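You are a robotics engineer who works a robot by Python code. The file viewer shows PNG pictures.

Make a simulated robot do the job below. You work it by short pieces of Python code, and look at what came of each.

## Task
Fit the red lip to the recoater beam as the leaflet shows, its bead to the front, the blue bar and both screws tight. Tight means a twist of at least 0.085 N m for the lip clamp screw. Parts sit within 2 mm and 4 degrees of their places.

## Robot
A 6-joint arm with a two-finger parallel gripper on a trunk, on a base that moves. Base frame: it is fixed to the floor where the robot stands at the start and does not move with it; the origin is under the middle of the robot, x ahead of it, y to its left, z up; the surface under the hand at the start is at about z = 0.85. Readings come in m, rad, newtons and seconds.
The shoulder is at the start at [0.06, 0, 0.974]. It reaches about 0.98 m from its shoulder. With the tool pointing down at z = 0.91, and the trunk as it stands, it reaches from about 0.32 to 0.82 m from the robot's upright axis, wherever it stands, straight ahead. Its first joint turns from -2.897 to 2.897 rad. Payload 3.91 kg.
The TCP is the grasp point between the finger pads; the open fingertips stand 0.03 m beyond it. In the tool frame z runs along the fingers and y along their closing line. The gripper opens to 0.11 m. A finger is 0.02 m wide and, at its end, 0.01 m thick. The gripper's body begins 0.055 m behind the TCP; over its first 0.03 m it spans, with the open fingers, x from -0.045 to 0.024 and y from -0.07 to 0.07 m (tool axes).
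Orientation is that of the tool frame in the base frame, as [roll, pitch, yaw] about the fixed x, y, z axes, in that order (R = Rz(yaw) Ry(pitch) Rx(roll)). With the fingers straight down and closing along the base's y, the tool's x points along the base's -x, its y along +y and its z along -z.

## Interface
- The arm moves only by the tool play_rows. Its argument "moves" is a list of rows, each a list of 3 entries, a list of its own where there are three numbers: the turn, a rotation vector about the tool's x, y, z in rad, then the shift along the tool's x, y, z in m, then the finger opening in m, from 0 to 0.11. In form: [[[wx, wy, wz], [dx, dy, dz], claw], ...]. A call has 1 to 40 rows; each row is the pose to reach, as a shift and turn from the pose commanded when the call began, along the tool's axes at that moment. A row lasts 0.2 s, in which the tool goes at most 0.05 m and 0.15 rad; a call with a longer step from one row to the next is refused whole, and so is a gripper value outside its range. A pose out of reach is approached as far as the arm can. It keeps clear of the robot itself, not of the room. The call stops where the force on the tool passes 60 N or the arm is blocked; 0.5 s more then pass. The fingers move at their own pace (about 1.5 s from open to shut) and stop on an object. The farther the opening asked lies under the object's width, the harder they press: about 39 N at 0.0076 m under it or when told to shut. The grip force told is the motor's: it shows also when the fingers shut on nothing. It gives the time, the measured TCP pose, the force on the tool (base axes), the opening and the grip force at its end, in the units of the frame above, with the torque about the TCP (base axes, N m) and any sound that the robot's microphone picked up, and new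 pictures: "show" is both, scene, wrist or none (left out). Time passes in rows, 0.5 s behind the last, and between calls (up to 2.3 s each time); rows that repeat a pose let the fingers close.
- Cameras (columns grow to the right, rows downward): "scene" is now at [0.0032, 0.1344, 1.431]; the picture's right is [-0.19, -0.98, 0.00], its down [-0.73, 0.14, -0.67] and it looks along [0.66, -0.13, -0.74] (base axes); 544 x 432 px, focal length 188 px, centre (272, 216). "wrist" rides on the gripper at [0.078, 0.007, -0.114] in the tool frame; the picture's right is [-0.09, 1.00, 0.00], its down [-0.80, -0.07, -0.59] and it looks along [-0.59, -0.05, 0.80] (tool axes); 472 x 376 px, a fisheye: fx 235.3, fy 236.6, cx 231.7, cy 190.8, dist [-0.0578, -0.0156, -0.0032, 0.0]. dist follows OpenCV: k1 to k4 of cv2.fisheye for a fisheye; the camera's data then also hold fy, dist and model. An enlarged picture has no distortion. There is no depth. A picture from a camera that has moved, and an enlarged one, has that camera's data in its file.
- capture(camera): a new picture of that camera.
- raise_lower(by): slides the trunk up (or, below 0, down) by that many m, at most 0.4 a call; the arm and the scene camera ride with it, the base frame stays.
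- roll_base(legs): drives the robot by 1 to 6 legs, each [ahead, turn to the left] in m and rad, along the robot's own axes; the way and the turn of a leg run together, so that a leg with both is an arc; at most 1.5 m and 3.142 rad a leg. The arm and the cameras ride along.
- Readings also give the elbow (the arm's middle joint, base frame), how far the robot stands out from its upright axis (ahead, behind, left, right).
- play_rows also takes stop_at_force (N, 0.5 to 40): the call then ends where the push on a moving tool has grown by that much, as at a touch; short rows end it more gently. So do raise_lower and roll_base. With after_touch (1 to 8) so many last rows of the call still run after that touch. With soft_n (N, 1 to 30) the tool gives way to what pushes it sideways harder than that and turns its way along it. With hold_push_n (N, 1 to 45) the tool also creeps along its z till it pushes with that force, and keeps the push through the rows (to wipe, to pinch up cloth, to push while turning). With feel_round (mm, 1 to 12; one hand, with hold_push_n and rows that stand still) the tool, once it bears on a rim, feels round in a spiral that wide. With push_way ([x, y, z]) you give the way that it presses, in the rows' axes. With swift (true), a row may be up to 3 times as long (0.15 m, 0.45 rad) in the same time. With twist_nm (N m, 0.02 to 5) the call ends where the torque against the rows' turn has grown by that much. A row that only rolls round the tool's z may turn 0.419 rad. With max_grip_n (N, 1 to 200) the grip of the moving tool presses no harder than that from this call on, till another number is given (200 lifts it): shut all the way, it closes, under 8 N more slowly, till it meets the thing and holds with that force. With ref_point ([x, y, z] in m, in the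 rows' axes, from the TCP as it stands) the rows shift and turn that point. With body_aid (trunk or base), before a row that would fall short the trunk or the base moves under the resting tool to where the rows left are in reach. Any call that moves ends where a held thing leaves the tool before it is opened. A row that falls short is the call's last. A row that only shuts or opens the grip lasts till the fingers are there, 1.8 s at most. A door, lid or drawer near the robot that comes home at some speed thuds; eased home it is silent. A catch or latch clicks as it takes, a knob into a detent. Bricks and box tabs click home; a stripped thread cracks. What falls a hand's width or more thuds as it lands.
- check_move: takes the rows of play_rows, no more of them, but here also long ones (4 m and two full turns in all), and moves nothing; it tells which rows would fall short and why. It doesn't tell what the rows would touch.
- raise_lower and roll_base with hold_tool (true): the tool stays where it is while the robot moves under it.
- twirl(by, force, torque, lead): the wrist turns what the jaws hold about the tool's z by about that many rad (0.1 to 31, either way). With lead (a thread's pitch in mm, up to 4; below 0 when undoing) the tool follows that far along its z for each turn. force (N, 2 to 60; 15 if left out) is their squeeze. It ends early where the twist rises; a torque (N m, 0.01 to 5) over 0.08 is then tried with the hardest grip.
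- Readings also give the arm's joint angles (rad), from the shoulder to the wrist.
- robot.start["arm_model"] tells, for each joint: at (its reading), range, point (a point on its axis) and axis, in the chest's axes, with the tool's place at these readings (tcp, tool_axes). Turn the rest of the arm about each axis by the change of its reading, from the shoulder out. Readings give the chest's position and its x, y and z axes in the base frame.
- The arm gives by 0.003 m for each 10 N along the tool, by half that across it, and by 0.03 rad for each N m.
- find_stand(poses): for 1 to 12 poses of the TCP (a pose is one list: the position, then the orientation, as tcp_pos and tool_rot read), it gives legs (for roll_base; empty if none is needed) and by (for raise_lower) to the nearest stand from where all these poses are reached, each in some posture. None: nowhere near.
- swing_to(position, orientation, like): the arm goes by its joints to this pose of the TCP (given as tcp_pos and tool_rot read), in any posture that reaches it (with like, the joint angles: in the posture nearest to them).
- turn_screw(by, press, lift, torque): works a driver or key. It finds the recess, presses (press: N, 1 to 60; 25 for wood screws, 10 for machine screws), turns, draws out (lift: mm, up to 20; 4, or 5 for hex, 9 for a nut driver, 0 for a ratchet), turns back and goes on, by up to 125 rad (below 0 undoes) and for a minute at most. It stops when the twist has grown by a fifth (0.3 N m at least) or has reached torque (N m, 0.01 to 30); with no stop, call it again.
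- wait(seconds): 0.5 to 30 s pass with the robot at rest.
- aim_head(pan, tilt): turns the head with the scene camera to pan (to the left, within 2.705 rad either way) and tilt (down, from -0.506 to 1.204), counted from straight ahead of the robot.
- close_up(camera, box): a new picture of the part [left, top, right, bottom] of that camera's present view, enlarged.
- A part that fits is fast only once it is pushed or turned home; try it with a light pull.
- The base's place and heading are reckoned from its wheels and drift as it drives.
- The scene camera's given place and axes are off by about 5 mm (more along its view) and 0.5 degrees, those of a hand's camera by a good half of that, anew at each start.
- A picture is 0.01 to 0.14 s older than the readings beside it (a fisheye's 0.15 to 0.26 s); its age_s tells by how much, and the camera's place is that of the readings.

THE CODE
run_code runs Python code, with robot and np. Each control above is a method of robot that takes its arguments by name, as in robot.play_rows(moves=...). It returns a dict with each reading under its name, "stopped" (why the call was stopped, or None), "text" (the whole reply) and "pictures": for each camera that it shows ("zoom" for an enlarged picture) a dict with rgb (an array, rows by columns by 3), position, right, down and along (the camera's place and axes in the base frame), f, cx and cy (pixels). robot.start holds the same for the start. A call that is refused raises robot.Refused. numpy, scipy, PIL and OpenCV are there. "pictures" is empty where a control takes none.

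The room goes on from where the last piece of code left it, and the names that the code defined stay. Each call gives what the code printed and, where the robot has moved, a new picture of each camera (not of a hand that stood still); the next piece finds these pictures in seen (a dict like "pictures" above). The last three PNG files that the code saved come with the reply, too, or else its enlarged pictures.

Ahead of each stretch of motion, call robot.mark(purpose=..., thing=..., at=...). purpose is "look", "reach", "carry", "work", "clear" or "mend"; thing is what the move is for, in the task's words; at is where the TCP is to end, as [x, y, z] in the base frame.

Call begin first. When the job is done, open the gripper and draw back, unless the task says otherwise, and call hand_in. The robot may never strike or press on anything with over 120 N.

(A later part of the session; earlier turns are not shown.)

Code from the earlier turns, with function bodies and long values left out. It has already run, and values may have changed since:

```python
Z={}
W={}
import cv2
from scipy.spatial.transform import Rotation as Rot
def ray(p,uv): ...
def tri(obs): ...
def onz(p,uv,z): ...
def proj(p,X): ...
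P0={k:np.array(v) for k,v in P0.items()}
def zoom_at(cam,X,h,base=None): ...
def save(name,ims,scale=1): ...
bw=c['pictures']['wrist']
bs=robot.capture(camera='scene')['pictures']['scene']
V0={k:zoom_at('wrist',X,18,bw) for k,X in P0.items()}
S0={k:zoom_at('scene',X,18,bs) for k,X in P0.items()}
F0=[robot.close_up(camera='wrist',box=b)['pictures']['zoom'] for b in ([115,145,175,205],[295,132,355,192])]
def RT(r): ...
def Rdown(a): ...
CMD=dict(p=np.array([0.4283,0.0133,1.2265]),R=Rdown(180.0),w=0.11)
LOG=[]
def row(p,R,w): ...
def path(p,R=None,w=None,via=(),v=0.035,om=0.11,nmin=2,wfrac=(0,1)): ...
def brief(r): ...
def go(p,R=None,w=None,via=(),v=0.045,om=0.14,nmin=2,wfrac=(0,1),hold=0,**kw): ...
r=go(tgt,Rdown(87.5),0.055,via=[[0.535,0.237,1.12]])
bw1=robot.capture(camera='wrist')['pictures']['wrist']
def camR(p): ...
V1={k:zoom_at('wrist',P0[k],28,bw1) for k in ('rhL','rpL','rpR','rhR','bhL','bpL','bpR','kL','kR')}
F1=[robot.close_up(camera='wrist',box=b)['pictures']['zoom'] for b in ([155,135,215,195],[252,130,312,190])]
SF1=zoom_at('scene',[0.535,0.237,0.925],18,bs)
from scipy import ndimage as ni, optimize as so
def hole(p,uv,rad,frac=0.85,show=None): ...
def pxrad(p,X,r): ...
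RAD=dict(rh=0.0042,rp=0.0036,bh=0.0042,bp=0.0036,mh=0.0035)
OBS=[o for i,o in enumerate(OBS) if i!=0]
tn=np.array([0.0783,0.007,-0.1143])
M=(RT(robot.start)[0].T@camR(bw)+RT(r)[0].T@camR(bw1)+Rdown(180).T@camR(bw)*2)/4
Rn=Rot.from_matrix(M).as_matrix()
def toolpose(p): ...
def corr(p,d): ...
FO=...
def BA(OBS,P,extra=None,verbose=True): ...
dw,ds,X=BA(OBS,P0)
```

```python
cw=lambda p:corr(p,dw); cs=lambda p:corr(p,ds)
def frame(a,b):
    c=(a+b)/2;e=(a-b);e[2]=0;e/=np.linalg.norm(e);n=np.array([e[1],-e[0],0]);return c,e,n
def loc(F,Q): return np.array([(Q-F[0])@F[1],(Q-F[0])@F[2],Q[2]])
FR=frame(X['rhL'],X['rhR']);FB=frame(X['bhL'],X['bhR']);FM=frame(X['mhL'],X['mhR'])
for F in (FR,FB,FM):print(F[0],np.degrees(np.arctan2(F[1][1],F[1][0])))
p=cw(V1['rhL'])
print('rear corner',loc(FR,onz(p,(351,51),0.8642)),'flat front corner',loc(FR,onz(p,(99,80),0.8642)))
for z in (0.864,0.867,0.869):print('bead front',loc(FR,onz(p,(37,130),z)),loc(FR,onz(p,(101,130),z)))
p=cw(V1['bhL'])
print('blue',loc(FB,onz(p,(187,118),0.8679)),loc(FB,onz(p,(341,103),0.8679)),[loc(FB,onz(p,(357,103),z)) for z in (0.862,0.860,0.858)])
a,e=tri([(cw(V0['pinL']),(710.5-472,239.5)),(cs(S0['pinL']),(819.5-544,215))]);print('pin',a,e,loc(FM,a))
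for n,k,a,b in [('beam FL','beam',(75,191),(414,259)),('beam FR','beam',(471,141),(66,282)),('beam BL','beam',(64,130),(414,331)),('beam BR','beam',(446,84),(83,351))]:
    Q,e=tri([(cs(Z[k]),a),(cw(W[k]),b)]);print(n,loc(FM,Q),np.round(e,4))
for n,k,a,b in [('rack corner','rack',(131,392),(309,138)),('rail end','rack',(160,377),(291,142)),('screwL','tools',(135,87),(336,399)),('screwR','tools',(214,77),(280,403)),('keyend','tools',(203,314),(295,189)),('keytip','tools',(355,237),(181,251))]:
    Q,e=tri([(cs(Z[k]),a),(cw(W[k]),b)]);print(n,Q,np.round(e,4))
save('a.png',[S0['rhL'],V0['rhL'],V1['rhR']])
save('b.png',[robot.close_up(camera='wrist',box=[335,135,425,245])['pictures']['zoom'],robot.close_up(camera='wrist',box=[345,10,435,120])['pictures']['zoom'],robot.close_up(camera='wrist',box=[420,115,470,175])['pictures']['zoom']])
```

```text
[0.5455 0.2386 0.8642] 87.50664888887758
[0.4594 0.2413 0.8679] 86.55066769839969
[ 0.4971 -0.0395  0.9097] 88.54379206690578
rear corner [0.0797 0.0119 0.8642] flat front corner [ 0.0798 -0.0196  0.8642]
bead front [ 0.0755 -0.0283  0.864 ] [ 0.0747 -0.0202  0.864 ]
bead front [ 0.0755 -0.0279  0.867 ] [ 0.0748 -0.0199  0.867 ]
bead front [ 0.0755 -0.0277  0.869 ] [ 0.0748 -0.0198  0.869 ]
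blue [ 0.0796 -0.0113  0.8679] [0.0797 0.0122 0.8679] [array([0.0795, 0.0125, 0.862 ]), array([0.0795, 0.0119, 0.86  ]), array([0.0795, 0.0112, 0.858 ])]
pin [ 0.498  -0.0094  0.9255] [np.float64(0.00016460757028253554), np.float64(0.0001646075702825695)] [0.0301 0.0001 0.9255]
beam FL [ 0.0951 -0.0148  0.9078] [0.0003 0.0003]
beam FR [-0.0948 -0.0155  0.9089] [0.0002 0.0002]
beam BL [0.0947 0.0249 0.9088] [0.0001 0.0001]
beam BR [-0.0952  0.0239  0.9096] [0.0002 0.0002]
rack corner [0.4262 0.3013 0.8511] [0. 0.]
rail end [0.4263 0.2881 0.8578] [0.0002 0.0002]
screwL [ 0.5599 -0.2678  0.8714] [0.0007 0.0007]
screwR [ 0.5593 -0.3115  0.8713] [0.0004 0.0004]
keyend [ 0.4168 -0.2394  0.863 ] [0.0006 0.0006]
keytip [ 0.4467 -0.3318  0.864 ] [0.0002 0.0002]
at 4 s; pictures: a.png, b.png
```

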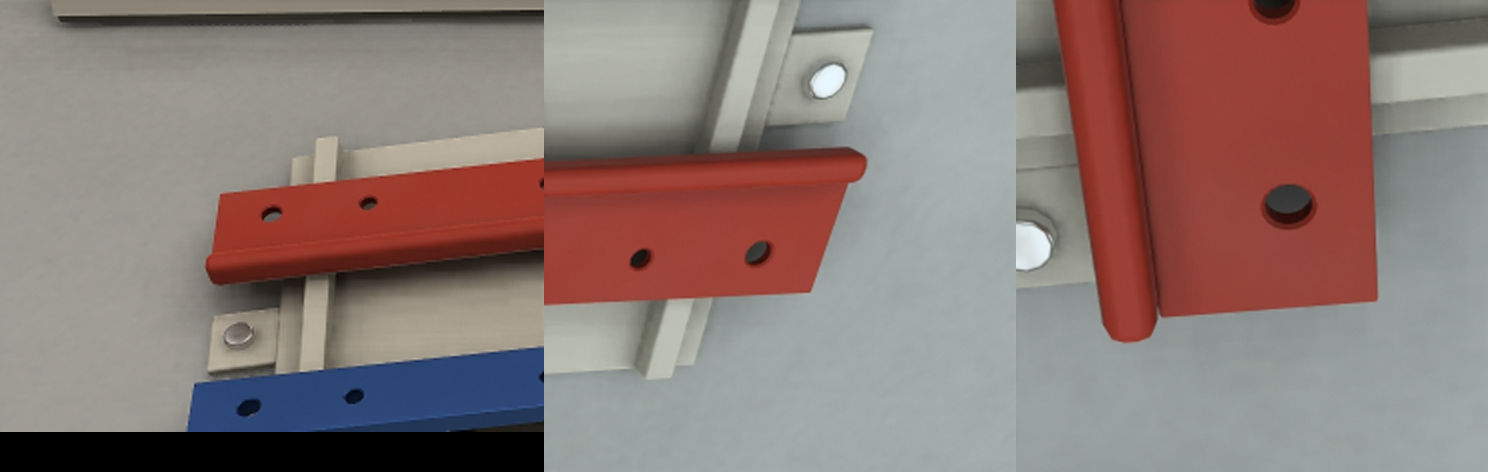

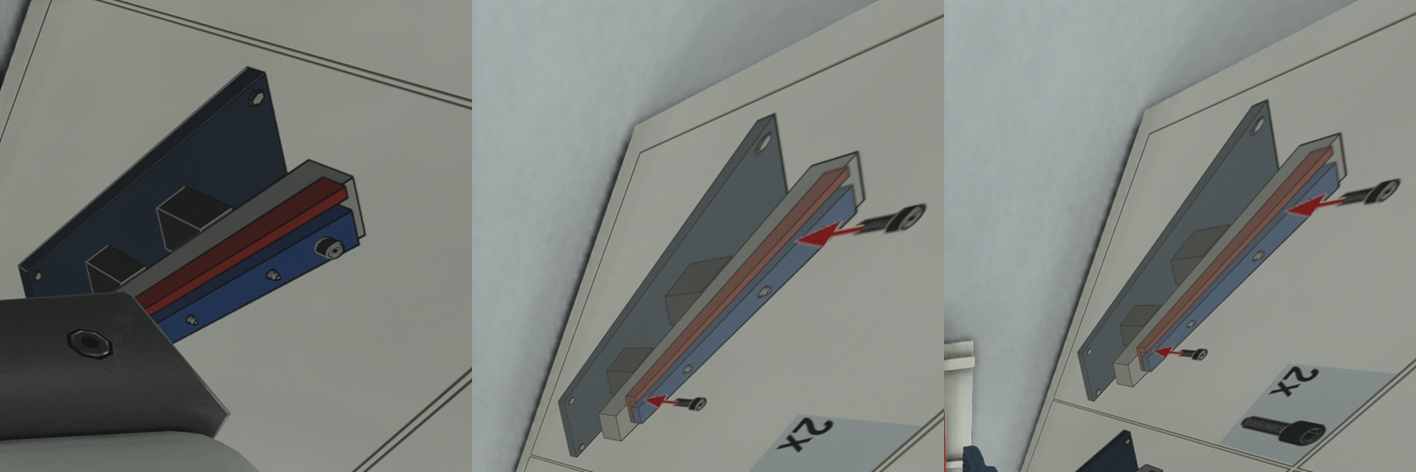

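```python
def now():
    b=robot.capture(camera='wrist')['pictures']['wrist'];R,p=toolpose(b)
    print('tool',p,np.degrees(Rot.from_matrix(R).as_euler('xyz')),'err',(p-CMD['p'])*1000);return b,R,p
def sync():
    b,R,p=now();CMD.update(p=p,R=R);return b
sync()
g=FR[0]-0.008*FR[2];g[2]=0.8893
robot.mark(purpose="reach",thing="red lip",at=g.tolist())
r=go(g,Rdown(87.5),v=0.02)
bw2,_,_=now()
V2={k:zoom_at('wrist',X[k],30,bw2) for k in ('rhL','rpL','rpR','rhR','bhL','bpL')}
sh=[]
for k,p in V2.items():
    try:
        uv0=proj(cw(p),X[k]);uv,E=hole(p,uv0,pxrad(p,X[k],RAD[k[:2]])*1.1,show=sh);print(k,(onz(cw(p),uv,X[k][2])-X[k])*1000)
    except Exception as ex:print(k,ex)
save('a.png',sh)
save('b.png',[zoom_at('scene',[0.535,0.237,0.87],18,bs),robot.close_up(camera='wrist',box=[165,110,305,215])['pictures']['zoom']])
```

```text
tool [0.5371 0.2369 0.9563] [-179.9805    0.1012   87.4207] err [ 2.1355 -0.1055  1.3409]
t: 5.7
tcp_pos: [0.5367, 0.2394, 0.8894]
tool_rot: [-3.139, 0.002, 1.526]
ft_force: [-0.2, -0.3, 0.7]
moment: [-0.02, 0.01, 0.01]
gripper_width: 0.0546
grip_force: 0.1
joint angles: [-0.464, 0.508, 0.0, 1.77, 0.0, 0.867, 2.08]
elbow: [0.2647, 0.1024, 1.3036]
joints allow a turn about the tool's z of: [0.873, -5.061]
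trunk travel left (down, up): [-0.399, 0.211]
robot x, y, heading: [0.0025, -0.004, 0.002]
stands out: [0.595, 0.26, 0.342, 0.263]
chest position: [-0.0011, -0.0001, 0.9728]
chest axes: [[1.0, 0.0, -0.0002], [0.0, 1.0, -0.0001], [0.0002, 0.0001, 1.0]]
head pan, tilt: [-0.195, 0.84]
tool [0.5358 0.2375 0.8882] [-179.9088    0.1227   87.4226] err [-1.7238 -1.4759 -1.1208]
rhL [-2.7431 -0.409   0.    ]
rpL [-2.7117  0.5452  0.    ]
rpR [-2.6958  2.0925  0.    ]
rhR OpenCV(4.12.0) /io/opencv/modules/imgproc/src/shapedescr.cpp:361: error: (-201:Incorrect size of input array) There should be at least 5 points to fit the ellipse in function 'fitEllipseNoDirect'

bhL [-0.0283 -0.4962  0.    ]
bpL [-0.1432  0.4986  0.    ]
at 6 s; pictures: scene, wrist, a.png, b.png
```

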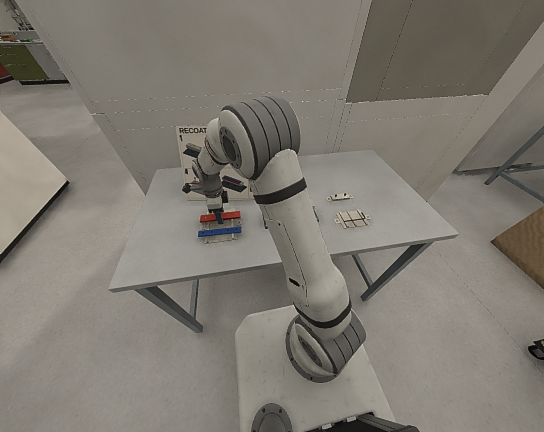

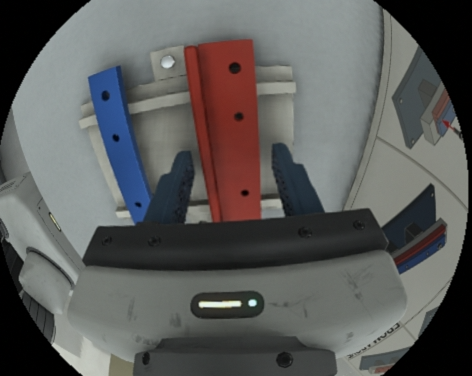

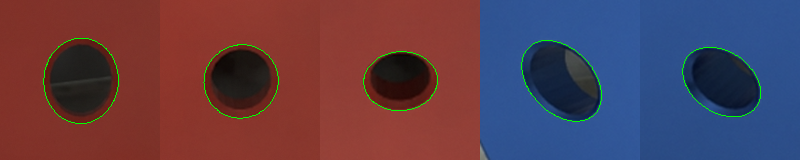

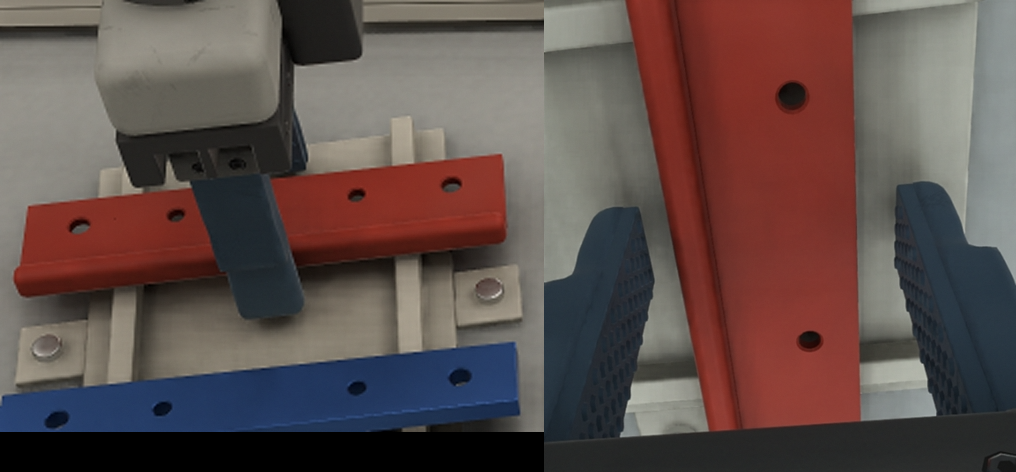

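```python
AM=robot.start['arm_model']
def FK(r):
    q=np.array(r['joint angles'])-AM['at'];p=np.array(AM['tcp']);R=np.array(AM['tool_axes']).T
    for i in range(6,-1,-1):
        a=np.array(AM['axis'][i]);
        if not a.any():continue
        Q=Rot.from_rotvec(a/np.linalg.norm(a)*q[i]).as_matrix();o=np.array(AM['point'][i]);p=o+Q@(p-o);R=Q@R
    C=np.array(r['chest axes']).T
    return C@R,np.array(r['chest position'])+C@p
for rr,b in ((robot.start,bw),(LOG[0][1],bw1),(LOG[1][1],bw2)):
    R,p=FK(rr);print('FK',p,np.degrees(Rot.from_matrix(R).as_euler('xyz')),'read',rr['tcp_pos'],'cam',toolpose(b)[1])
print('seen',toolpose(seen['wrist'])[1]); b,_,_=now()
print([ (k,v['position'],v['f']) for k,v in V1.items()][:3],[ (k,v['position'],v['f']) for k,v in V2.items()][:3])
V2b={k:zoom_at('wrist',X[k],30,b) for k in ('rhL','rpL','rpR','bhL','bpL','bpR')}
def pnp(obs,X):
    def res(d):
        o=[]
        for p,k,uv in obs:
            q=cw(p);q['position']=q['position']+d[:3];R=Rot.from_rotvec(d[3:]).as_matrix()@camR(q);q['right'],q['down'],q['along']=R.T
            oo,dd=ray(q,uv);e=X[k]-oo;o+=list((e-dd*(e@dd))/0.0001)
        return np.r_[o,d[3:]/0.02]
    s=so.least_squares(res,np.zeros(6),x_scale=0.001);return s.x*1000,s.cost
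for V in (V2,V2b):
    ob=[]
    for k,p in V.items():
        if k=='rhR':continue
        uv,E=hole(p,proj(cw(p),X[k]),pxrad(p,X[k],RAD[k[:2]])*1.1);ob.append((p,k,uv));print(k,(onz(cw(p),uv,X[k][2])-X[k])*1000)
    print(pnp(ob,X))
SF2=zoom_at('scene',[0.535,0.237,0.87],18,bs)
save('a.png',[SF1,SF2],1.5)
```

```text
FK [0.4282 0.0135 1.2263] [179.9948   0.0391 179.9988] read [0.4288, 0.0137, 1.2258] cam [0.4282 0.0127 1.2268]
FK [0.5339 0.237  0.9552] [-179.888     0.0556   87.4065] read [0.5361, 0.2364, 0.9568] cam [0.5371 0.2369 0.9563]
FK [0.5353 0.2383 0.8873] [-179.8215    0.0961   87.4061] read [0.5367, 0.2394, 0.8894] cam [0.5358 0.2375 0.8882]
seen [0.5358 0.2375 0.8882]
tool [0.5358 0.2375 0.8882] [-179.9088    0.1227   87.4226] err [-1.7238 -1.4759 -1.1208]
[('rhL', array([0.5477, 0.315 , 1.0705]), 1300.4), ('rpL', array([0.5477, 0.315 , 1.0705]), 1592.4), ('rpR', array([0.5477, 0.315 , 1.0705]), 1760.8)] [('rhL', array([0.5465, 0.3156, 1.0023]), 1243.4), ('rpL', array([0.5465, 0.3156, 1.0023]), 1602.4), ('rpR', array([0.5465, 0.3156, 1.0023]), 1760.8)]
rhL [-2.7431 -0.409   0.    ]
rpL [-2.7117  0.5452  0.    ]
rpR [-2.6958  2.0925  0.    ]
bhL [-0.0283 -0.4962  0.    ]
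bpL [-0.1432  0.4986  0.    ]
(array([ 2.3133,  0.0121,  4.7   ,  6.7584, -3.0854,  0.4561]), np.float64(0.20865649710101378))
rhL [-2.7426 -0.4098  0.    ]
rpL [-2.712   0.5455  0.    ]
rpR [-2.6954  2.0935  0.    ]
bhL [-0.0289 -0.4956  0.    ]
bpL [-0.1422  0.4991  0.    ]
bpR [-0.1503  2.0907  0.    ]
(array([ 2.6443,  0.226 ,  4.4944,  5.0638, -0.8456,  0.0855]), np.float64(0.37138118931253605))
at 6 s; pictures: a.png
```

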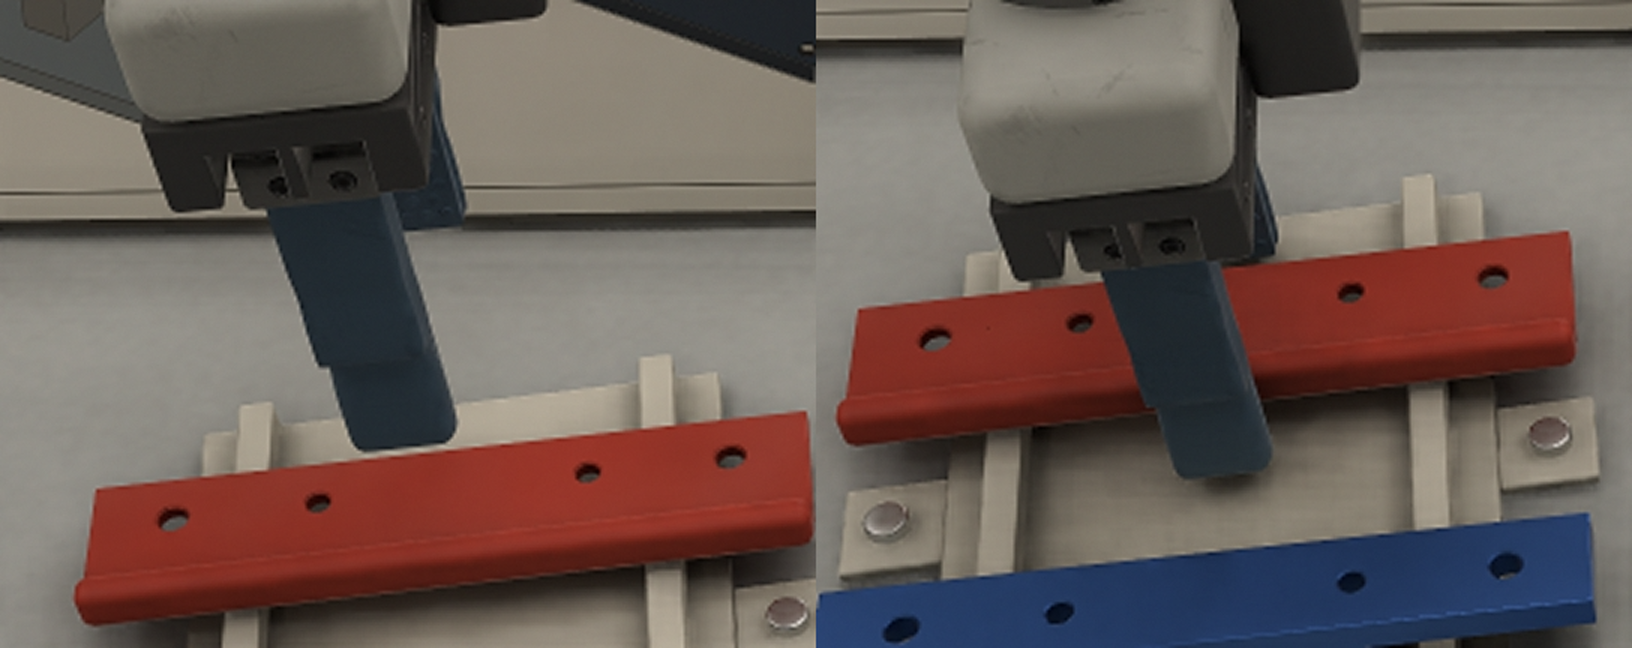

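```python
r=robot.wait(seconds=0.5);brief(r)
b,_,_=now()
V2c={k:zoom_at('wrist',X[k],30,b) for k in ('rhL','rpL','rpR','bhL','bpL','bpR')}
ob=[]
for k,p in V2c.items():
    uv,E=hole(p,proj(cw(p),X[k]),pxrad(p,X[k],RAD[k[:2]])*1.1);ob.append((p,k,uv));print(k,(onz(cw(p),uv,X[k][2])-X[k])*1000)
print(pnp(ob,X))
SF2c=zoom_at('scene',[0.535,0.237,0.87],18,bs)
save('a.png',[SF2,SF2c],1.5)
```

```text
{'stopped': None, 't': 6.2, 'tcp_pos': [0.5367, 0.2393, 0.8897], 'tool_rot': [-3.139, 0.002, 1.526], 'ft_force': [0.7, 0.7, -1.0], 'moment': [-0.03, 0.02, -0.02], 'gripper_width': 0.0546, 'grip_force': 0.0}
tool [0.5357 0.2374 0.8884] [-179.9328    0.1066   87.4178] err [-1.781  -1.5452 -0.9458]
rhL [-2.5597 -0.612   0.    ]
rpL [-2.5714 -0.4456  0.    ]
rpR [-2.6315 -0.3785  0.    ]
bhL [-1.9986 -0.6308  0.    ]
bpL [-2.167  -0.4377  0.    ]
bpR [-2.2778 -0.3508  0.    ]
(array([ 2.493 ,  0.0728,  0.987 ,  4.8025, -0.5975,  0.2811]), np.float64(0.3752535587093043))
at 6 s; pictures: scene, wrist, a.png
```

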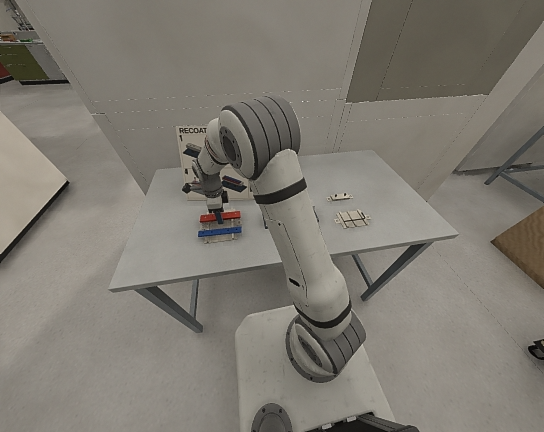

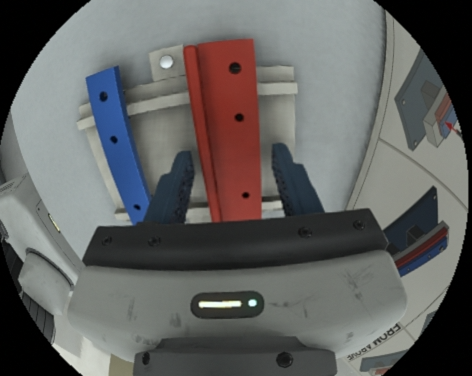

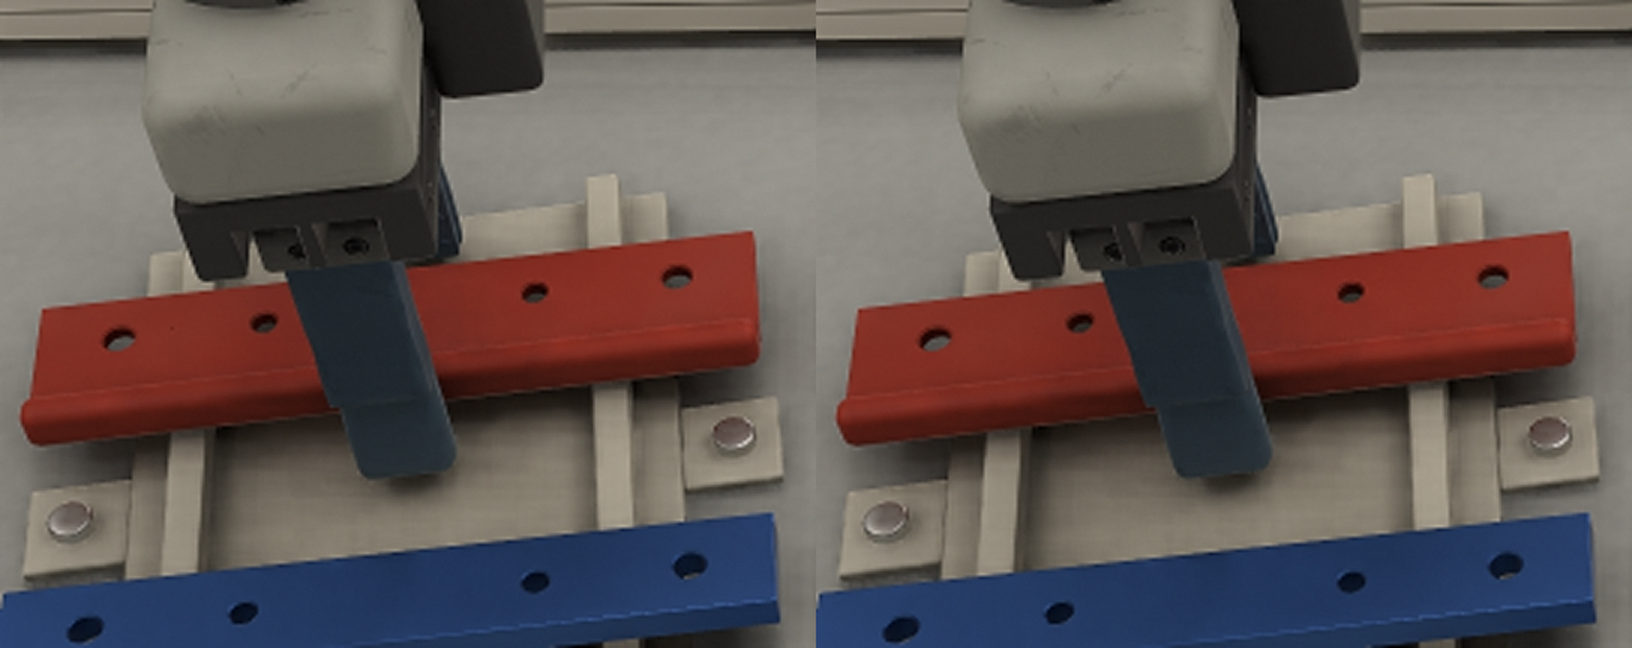

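```python
# restore the pure commanded chain
Rs,ps=toolpose(bw1);C1=LOG[0][0]
CMD['p']=C1['p']+C1['R']@(Rs.T@(CMD['p']-ps));CMD['R']=C1['R']@Rs.T@CMD['R'];print(CMD['p'],np.degrees(Rot.from_matrix(CMD['R']).as_euler('xyz')))
def wcam(p,R,t,d=None):
    d=dw if d is None else d
    q=dict(p);q['position']=t+R@(tn+Rn@d[:3]);q['right'],q['down'],q['along']=(R@Rn@Rot.from_rotvec(d[3:6]).as_matrix()).T;return q
def best(r,b,cmd):
    Ts=[RT(r),toolpose(b),FK(r),(cmd['R'],cmd['p'])];w=[1,1,1,2]
    return Rot.from_matrix([T[0] for T in Ts]).mean(w).as_matrix(),np.average([T[1] for T in Ts],0,w)
VIEWS={0:(*best(robot.start,bw,dict(p=np.array([0.4283,0.0133,1.2265]),R=Rdown(180))),0.0004,0.001),1:(*best(LOG[0][1],bw1,C1),0.004,0.02),2:(*best(r,b,CMD),0.0004,0.001)}
OB=[]
for cam,p,k,uv in OBS: OB.append(('s' if cam=='s' else (0 if p['position'][2]>1.3 else 1),p,k,uv))
OB+=[(2,p,k,uv) for p,k,uv in ob]
I3=np.eye(3);O3=np.zeros(3)
def BA2(OB,P,verbose=True):
    names=sorted({o[2] for o in OB});vs=list(VIEWS);nv=len(vs)
    def unpack(x):
        T={v:(Rot.from_rotvec(x[14+6*i+3:14+6*i+6]).as_matrix()@VIEWS[v][0],VIEWS[v][1]+x[14+6*i:14+6*i+3]) for i,v in enumerate(vs)}
        return x[:6],x[6:12],x[12:14],T,dict(zip(names,x[14+6*nv:].reshape(-1,3)))
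    def res(x):
        dw,ds,fg,T,X=unpack(x);o=[]
        for v,p,k,uv in OB:
            q=corr(p,ds) if v=='s' else wcam(p,*T[v],dw);oo,d=ray(q,uv);e=X[k]-oo;o+=list((e-d*(e@d))/(0.00004+0.00012*np.linalg.norm(e)))
        for p,uv,sx,y in FO:
            oo,d=ray(wcam(p,I3,O3,dw),uv);e=np.array([sx*fg[0],y,fg[1]])-oo;o+=list((e-d*(e@d))/0.0002)
        o+=list(dw[:3]/0.003)+list(dw[3:]/0.005)+list(ds[:3]/0.006)+list(ds[3:]/0.009)+[(fg[0]-0.0097)/0.0005,(fg[1]-0.0295)/0.001]
        for i,v in enumerate(vs):o+=list(x[14+6*i:17+6*i]/VIEWS[v][2])+list(x[17+6*i:20+6*i]/VIEWS[v][3])
        for g in ('r','b','mh'):
            zz=[X[k][2] for k in names if k.startswith(g) and len(k)==3];o+=list((np.array(zz)-np.mean(zz))/0.00005)
        return np.array(o)
    x0=np.r_[np.zeros(12),0.0097,0.0295,np.zeros(6*nv),np.concatenate([P[k] for k in names])]
    s=so.least_squares(res,x0,x_scale=0.001);sd=np.sqrt(np.diag(np.linalg.inv(s.jac.T@s.jac)))
    dw,ds,fg,T,X=unpack(s.x)
    if verbose:
        print('dw',dw,sd[:6],'\nds',ds,'fg',fg,'cost',s.cost)
        for v in vs:print(v,T[v][1],np.degrees(Rot.from_matrix(T[v][0]).as_euler('xyz')))
        for i,k in enumerate(names):print(k,X[k],sd[14+6*nv+3*i:17+6*nv+3*i])
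        print(np.linalg.norm(s.fun[:3*(len(OB)+len(FO))].reshape(-1,3),axis=1).round(1))
    return dw,ds,T,X
dw,ds,T,X=BA2(OB,X)
FR=frame(X['rhL'],X['rhR']);FB=frame(X['bhL'],X['bhR']);FM=frame(X['mhL'],X['mhR'])
for k in ('rhL','rpL','rpR','rhR'):print(k,T[2][0].T@(X[k]-T[2][1]))
```

```text
[0.5354 0.2392 0.888 ] [179.9804  -0.1012  87.5793]
dw [-0.0009 -0.0005  0.0013 -0.0006  0.0022  0.0035] [0.0003 0.0006 0.0008 0.0016 0.0016 0.0013] 
ds [-0.0008  0.0017 -0.003  -0.0029  0.0034 -0.0004] fg [0.0095 0.0294] cost 5.696957631184631
0 [0.4283 0.0134 1.2264] [ 179.9885    0.0053 -179.9418]
1 [0.5347 0.237  0.9558] [-179.9836    0.1049   87.4174]
2 [0.5358 0.2386 0.8885] [-179.9423    0.016    87.4638]
bhL [0.4606 0.3035 0.8678] [0.0004 0.0004 0.0011]
bhR [0.4534 0.1801 0.8678] [0.0004 0.0004 0.0011]
bpL [0.4588 0.2717 0.8678] [0.0004 0.0004 0.0011]
bpR [0.4553 0.2119 0.8678] [0.0004 0.0004 0.0011]
mhL [0.497  0.0233 0.9091] [0.0005 0.0004 0.0012]
mhR [ 0.4941 -0.1005  0.9091] [0.0006 0.0005 0.0012]
rhL [0.5457 0.301  0.8637] [0.0004 0.0004 0.0011]
rhR [0.5405 0.1774 0.8637] [0.0004 0.0004 0.0011]
rpL [0.5443 0.2691 0.8637] [0.0004 0.0004 0.0011]
rpR [0.5418 0.2093 0.8637] [0.0004 0.0004 0.0011]
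[0.5 0.5 0.3 0.5 0.4 0.7 0.5 0.1 0.  0.2 0.4 0.1 0.2 0.2 0.7 0.1 0.3 0.1
 0.  0.5 0.6 0.2 0.1 0.3 0.3 0.2 0.4 0.1 0.3 0.3 0.4 0.4 0.4 0.6 0.3 0.7
 1.2 1.3]
rhL [0.0628 0.0071 0.0247]
rpL [0.0309 0.0071 0.0247]
rpR [-0.029   0.0073  0.0247]
rhR [-0.0609  0.0074  0.0248]
at 6 s; pictures: none, as the robot has not moved
```

```python
g=CMD['p']+CMD['R']@np.array([0.0008,-0.0008,-0.0005])
robot.mark(purpose="reach",thing="red lip",at=g.tolist())
r=go(g,w=0.0,nmin=2,hold=4,max_grip_n=25)
def inhand(pts,zlock=None,name='a.png'):
    """fit the holes of a held part in the tool frame; pts: name->(guess, along)"""
    b=robot.capture(camera='wrist')['pictures']['wrist'];bt=wcam(b,I3,O3);sh=[];ob=[]
    for k,(G,s) in pts.items():
        p=wcam(zoom_at('wrist',G,30,bt),I3,O3);uv,E=hole(p,proj(p,G),pxrad(p,G,RAD[k[:2]])*1.1,show=sh);ob.append((p,uv,s))
    save(name,sh)
    def res(x):
        e=np.array([1,x[3],x[4]]);e=e/np.linalg.norm(e);o=[]
        for p,uv,s in ob:
            oo,d=ray(p,uv);q=x[:3]+s*e-oo;o+=list(q-d*(q@d))
        return np.r_[np.array(o)/0.00005,x[4]/0.01]
    s=so.least_squares(res,[0,0,0.025,0,0],x_scale=0.001);print('centre mm',s.x[:3]*1000,'yaw,pitch deg',np.degrees(s.x[3:]),s.cost);return s.x
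LIP={k:(np.array([s,0.008,0.025]),s) for k,s in (('rhL',0.062),('rpL',0.03),('rpR',-0.03))}
h=inhand(LIP)
```

```text
t: 8.2
tcp_pos: [0.5353, 0.2408, 0.8878]
tool_rot: [-3.139, 0.002, 1.526]
ft_force: [-0.3, -0.3, 0.8]
mean force: [0.46, -0.22, 0.66]
moment: [0.01, -0.01, -0.04]
gripper_width: 0.0393
grip_force: 22.4
joint angles: [-0.468, 0.506, 0.0, 1.772, -0.002, 0.866, 2.084]
elbow: [0.263, 0.1035, 1.3045]
joints allow a turn about the tool's z of: [0.873, -5.061]
trunk travel left (down, up): [-0.399, 0.211]
robot x, y, heading: [0.0025, -0.004, 0.002]
stands out: [0.594, 0.26, 0.344, 0.263]
chest position: [-0.0012, -0.0002, 0.9728]
chest axes: [[1.0, 0.0, -0.0001], [0.0, 1.0, 0.0], [0.0001, 0.0, 1.0]]
head pan, tilt: [-0.195, 0.84]
centre mm [-0.6116  7.7528 24.5153] yaw,pitch deg [-0.1105 -0.2216] 0.21444333654244907
at 8 s; pictures: scene, wrist, a.png
```

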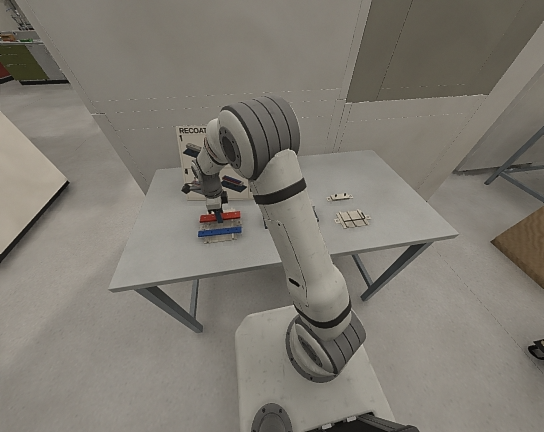

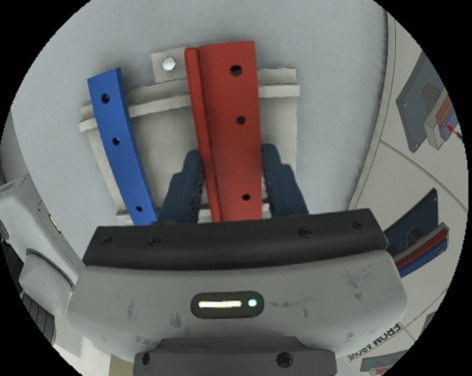

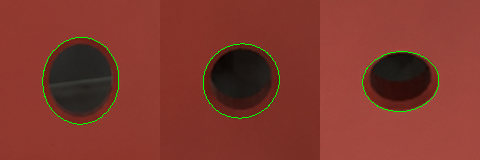

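```python
def path(p,R=None,w=None,via=(),v=0.035,om=0.11,nmin=2,wfrac=(0,1)):
    R=CMD['R'] if R is None else R; w=CMD['w'] if w is None else w
    C=np.array([CMD['p'],*via,p],float)
    from math import comb
    t=np.linspace(0,1,400)[:,None];n=len(C)-1
    B=sum(comb(n,i)*t**i*(1-t)**(n-i)*C[i] for i in range(n+1))
    s=np.r_[0,np.cumsum(np.linalg.norm(np.diff(B,axis=0),axis=1))]
    rv=Rot.from_matrix(CMD['R'].T@R).as_rotvec()
    N=int(max(nmin,np.ceil(1.875*s[-1]/v),np.ceil(1.875*np.linalg.norm(rv)/om)))
    rows=[]
    for i in range(1,N+1):
        u=i/N;e=u**3*(10-15*u+6*u*u)
        q=np.array([np.interp(e*s[-1],s,B[:,k]) for k in range(3)]) if s[-1]>1e-9 else B[-1]
        rows.append(row(q,CMD['R']@Rot.from_rotvec(rv*e).as_matrix(),w if u>wfrac[0] else CMD['w']))
    return rows,np.array(p,float),R,w
aM=np.degrees(np.arctan2(FM[1][1],FM[1][0]));print(aM)
RM=Rdown(aM)
g=FM[0]+[0,0,0.026]-RM@h[:3];print(g)
via=[CMD['p']+[0,0,0.09],CMD['p']+[-0.005,-0.02,0.12],g+[0,0.01,0.05]]
rows,*_=path(g,RM,via=via,v=0.045)
for q in rows:print(CMD['p']+CMD['R']@q[1])
robot.mark(purpose="carry",thing="red lip",at=g.tolist())
r=go(g,RM,via=via,hold=1)
b,_,_=now()
h=inhand(LIP)
V3=dict(end=robot.close_up(camera='wrist',box=[180,15,290,95])['pictures']['zoom'],mid=robot.close_up(camera='wrist',box=[210,90,280,150])['pictures']['zoom'],far=robot.close_up(camera='wrist',box=[215,165,285,225])['pictures']['zoom'])
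save('b.png',list(V3.values()))
```

```text
88.64199728043353
[ 0.4878 -0.0378  0.9597]
[0.5346 0.24   0.8894]
[0.5346 0.2399 0.8953]
[0.5345 0.2394 0.9091]
[0.5338 0.2358 0.9315]
[0.531  0.2212 0.9587]
[0.5254 0.1899 0.9795]
[0.5183 0.1493 0.9905]
[0.5109 0.1058 0.9948]
[0.5038 0.0636 0.9944]
[0.4976 0.0261 0.9904]
[ 0.4927 -0.0041  0.9835]
[ 0.4895 -0.0248  0.9748]
[ 0.4881 -0.0351  0.9659]
[ 0.4878 -0.0376  0.9606]
[ 0.4878 -0.0378  0.9597]
STOPPED - CMD stale
t: 9.8
tcp_pos: [0.5257, 0.1916, 0.9779]
tool_rot: [3.138, -0.005, 1.531]
ft_force: [-0.3, 0.3, -0.1]
moment: [0.02, -0.03, 0.02]
gripper_width: 0.0279
grip_force: 0.1
joint angles: [-0.389, 0.33, 0.0, 1.778, 0.002, 1.03, 1.998]
elbow: [0.2128, 0.0642, 1.3376]
joints allow a turn about the tool's z of: [0.873, -4.887]
trunk travel left (down, up): [-0.399, 0.211]
robot x, y, heading: [0.0025, -0.004, 0.002]
stands out: [0.582, 0.26, 0.294, 0.263]
chest position: [-0.0015, -0.0006, 0.9728]
chest axes: [[1.0, 0.0, 0.0002], [0.0, 1.0, 0.0005], [-0.0002, -0.0005, 1.0]]
head pan, tilt: [-0.195, 0.84]
stopped in row 7: the held thing left the tool; the commanded pose is now the measured one
tool [0.5276 0.1918 0.977 ] [179.8983  -0.0565  87.716 ] err [ -7.0486 -48.1435  88.5464]
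centre mm [7.3053 3.0157 9.3778] yaw,pitch deg [-9.6735 42.6253] 5213.954180293398
at 11 s; pictures: scene, wrist, a.png, b.png
```

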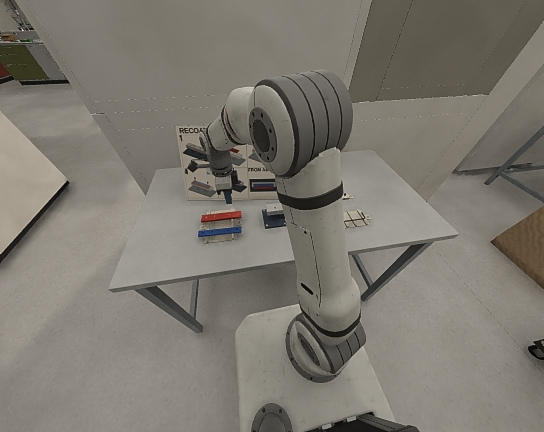

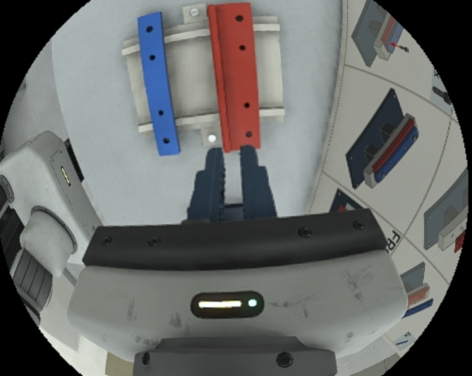

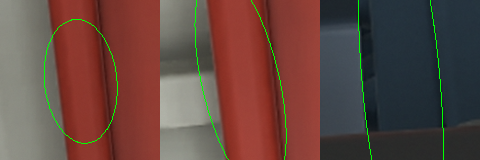

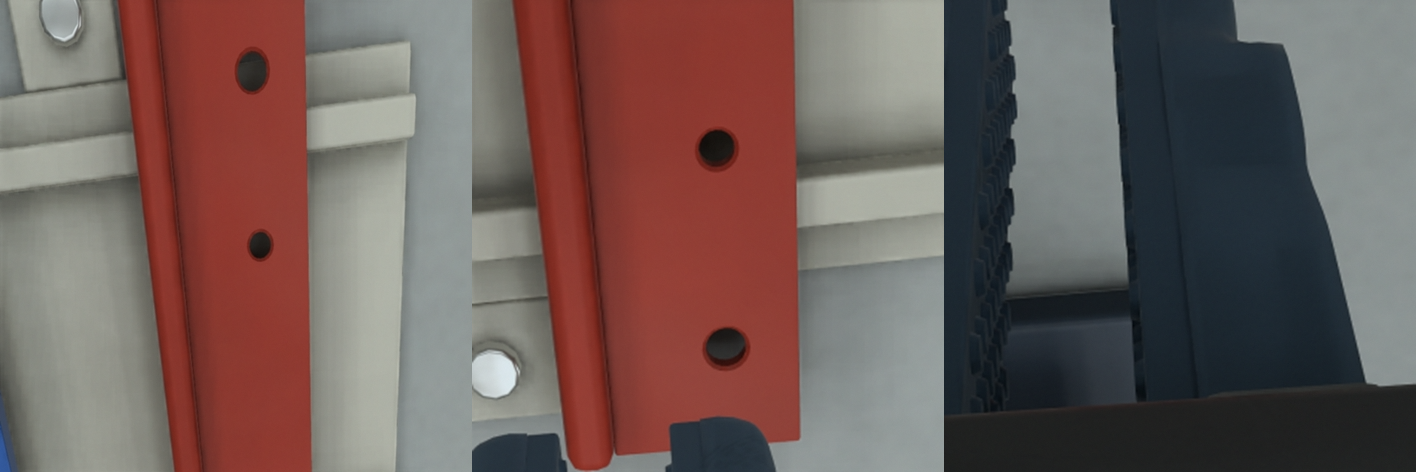

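```python
rstop=r
b=robot.capture(camera='wrist')['pictures']['wrist']
Ts=[RT(r),toolpose(b),FK(r)]
for t in Ts:print(t[1],np.degrees(Rot.from_matrix(t[0]).as_euler('xyz')))
Rv=Rot.from_matrix([t[0] for t in Ts]).mean().as_matrix();pv=np.mean([t[1] for t in Ts],0)
CMD.update(p=pv,R=Rv)
sh=[];ob3=[]
for k in ('rhL','rpL','rpR','rhR','bhL','bpL','bpR','bhR'):
    p0_=zoom_at('wrist',X[k],28,b);p=wcam(p0_,Rv,pv)
    uv,E=hole(p,proj(p,X[k]),pxrad(p,X[k],RAD[k[:2]])*1.1,show=sh);ob3.append((3,p0_,k,uv));print(k,(onz(p,uv,X[k][2])-X[k])*1000)
save('a.png',sh)
# overlay the modelled front finger on the scene picture of the grasp
def draw(p,lines,k=2,col=(0,255,0)):
    im=cv2.resize(p['rgb'],None,fx=k,fy=k,interpolation=cv2.INTER_CUBIC)
    for L_ in lines:
        q=np.array([(proj(p,a)+.5)*k-.5 for a in L_]);cv2.polylines(im,[np.round(q*16).astype(np.int32)],False,col,1,cv2.LINE_AA,4)
    return im
def tips(R,t,w,z=0.03):
    return [[t+R@np.array([x,s*y,z]) for x,y in ((-.01,w/2),(.01,w/2),(.01,w/2+.01),(-.01,w/2+.01),(-.01,w/2))] for s in (1,-1)]
SF3=zoom_at('scene',pv-[0,0,0.02],18,bs)
save('b.png',[draw(cs(SF2c),tips(*T[2],0.055)),cv2.resize(SF3['rgb'],None,fx=2,fy=2)])
F3=robot.close_up(camera='wrist',box=[195,130,265,190])['pictures']['zoom']
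save('c.png',[np.clip(F3['rgb']*2.0,0,255)],2)
```

```text
[0.5257 0.1916 0.9779] [179.7942  -0.2865  87.7198]
[0.5258 0.1919 0.9776] [179.901   -0.1571  87.8052]
[0.5241 0.1906 0.9775] [179.8397  -0.2093  87.749 ]
rhL [ 0.3069 -4.5148  0.    ]
rpL [ 0.4137 -4.6208  0.    ]
rpR [ 0.507 -4.751  0.   ]
rhR [ 0.5203 -4.7477  0.    ]
bhL [0.5518 0.3272 0.    ]
bpL [0.4261 0.2426 0.    ]
bpR [0.3054 0.1022 0.    ]
bhR [0.3332 0.0428 0.    ]
at 11 s; pictures: a.png, c.png
```

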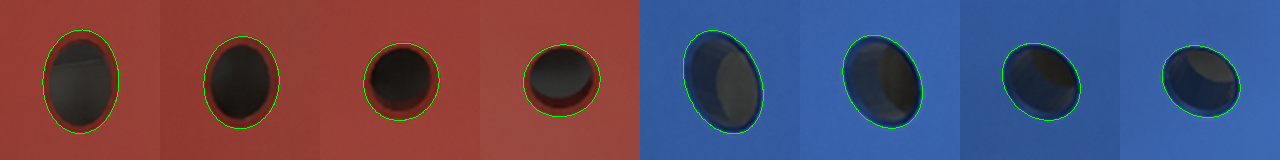

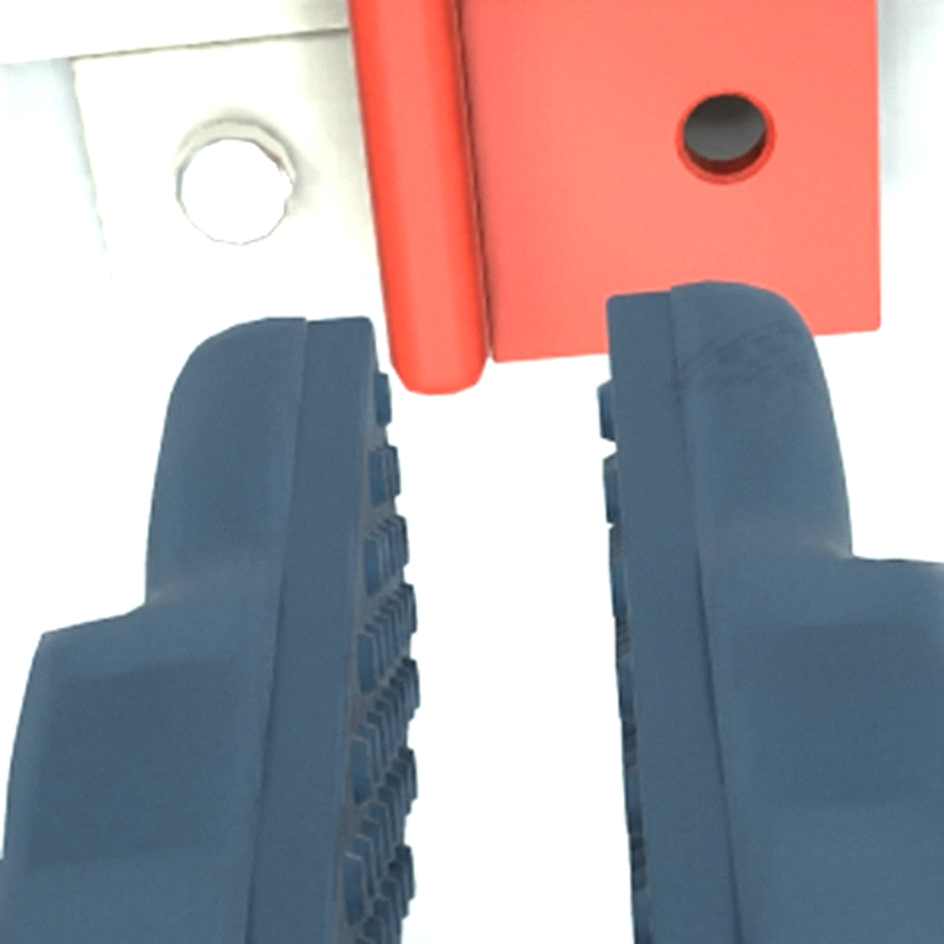

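View /workdir/runs/start0/b.png

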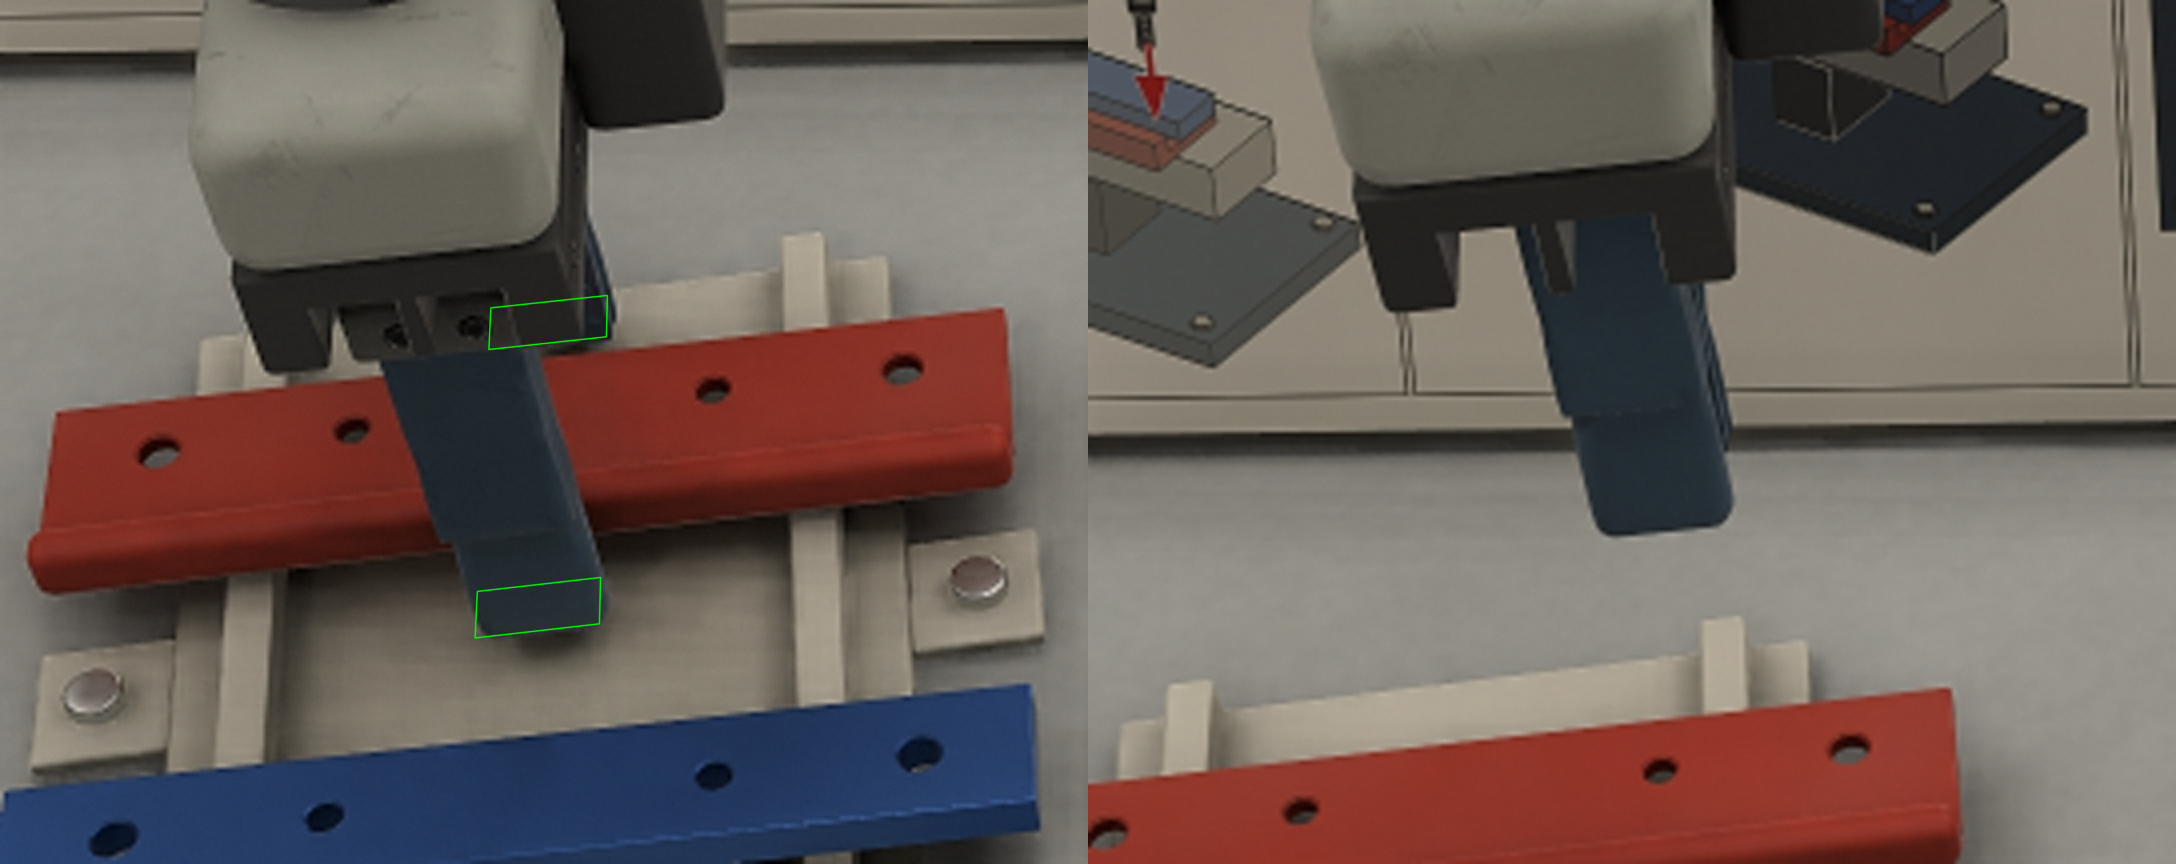

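```python
VIEWS[3]=(Rv,pv,0.0005,0.002)
for v,p,k,uv in ob3:
    k2='q'+k[1:] if k[0]=='r' else k
    if k[0]=='r':X[k2]=X[k]+[0,-0.0048,0]
    OB.append((v,p,k2,uv))
FO=[(p,uv,sx,y+np.sign(y)*0.0005) for p,uv,sx,y in FO]
dw,ds,T,X=BA2(OB,X)
FR=frame(X['qhL'],X['qhR']);FB=frame(X['bhL'],X['bhR']);FM=frame(X['mhL'],X['mhR'])
for F in (FR,FB,FM):print(F[0],np.degrees(np.arctan2(F[1][1],F[1][0])))
print('plate corner',tri([(wcam(V3['end'],*T[3]),(410,42)),(wcam(V0['rpL'],*T[0]),(271,360)),(cs(S0['rhL']),(291,158))]))
print('rail corner',tri([(wcam(V3['end'],*T[3]),(415,94)),(wcam(V0['rpL'],*T[0]),(250,373)),(cs(S0['rhL']),(316,139))]))
```

```text
code16:33: RuntimeWarning: invalid value encountered in sqrt
  s=so.least_squares(res,x0,x_scale=0.001);sd=np.sqrt(np.diag(np.linalg.inv(s.jac.T@s.jac)))
dw [-0.0011 -0.0006 -0.0002 -0.0021  0.003   0.0039] [0.0003 0.0006 0.0008 0.0014 0.0015 0.0013] 
ds [-0.0004  0.0018 -0.0047 -0.0019  0.0023  0.    ] fg [0.0096 0.0295] cost 5.249454055082599
0 [0.4284 0.0134 1.2265] [ 179.9783    0.0182 -179.9517]
1 [0.5349 0.2371 0.9559] [-179.9355    0.1231   87.3979]
2 [0.536  0.2386 0.8885] [-179.9413    0.0128   87.4515]
3 [0.5249 0.1913 0.9774] [179.8656  -0.2288  87.8342]
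bhL [0.4608 0.3043 0.8689] [0.0004 0.0004 0.001 ]
bhR [0.4535 0.1806 0.8689] [0.0003 0.0003 0.001 ]
bpL [0.4589 0.2724 0.8689] [0.0003 0.0003 0.001 ]
bpR [0.4554 0.2126 0.8688] [0.0003 0.0003 0.001 ]
mhL [0.497  0.0237 0.9103] [0.0004 0.0003 0.0012]
mhR [ 0.494  -0.1003  0.9103] [0.0006 0.0005 0.0012]
qhL [0.5002 0.1932 1.7229] [nan nan nan]
qhR [ 0.6176 -0.8554 -1.5602] [  636.5287  8525.4903 20084.6506]
qpL [0.5469 0.264  0.8096] [nan nan nan]
qpR [0.4744 0.7206 2.6814] [ 2224.6025 16959.6869 59770.3607]
rhL [0.5459 0.3018 0.8649] [0.0004 0.0004 0.0011]
rhR [0.5407 0.178  0.8649] [0.0003 0.0003 0.0011]
rpL [0.5445 0.2698 0.8649] [0.0003 0.0003 0.0011]
rpR [0.542  0.2099 0.8649] [0.0003 0.0003 0.0011]
[0.5 0.5 0.5 0.4 0.4 0.5 0.5 0.1 0.1 0.1 0.6 0.1 0.2 0.6 0.6 0.1 0.4 0.
 0.1 0.6 0.6 0.1 0.2 0.3 0.3 0.2 0.4 0.1 0.4 0.4 0.3 0.4 0.  0.  0.  0.
 0.4 0.2 0.2 0.2 0.2 0.5 0.2 0.5 0.2 0.2]
[ 0.5589 -0.3311  0.0814] 96.38462496572241
[0.4571 0.2425 0.8689] 86.63783685585332
[ 0.4955 -0.0383  0.9103] 88.61808001743402
plate corner (array([0.5833, 0.2991, 0.8524]), [np.float64(0.00036737006390516897), np.float64(0.0003140819092115011), np.float64(0.00035001132978085676)])
rail corner (array([0.5829, 0.289 , 0.8606]), [np.float64(0.00017941113043629637), np.float64(0.0004961509970088016), np.float64(0.00040085368860839785)])
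at 11 s; pictures: none, as the robot has not moved
```

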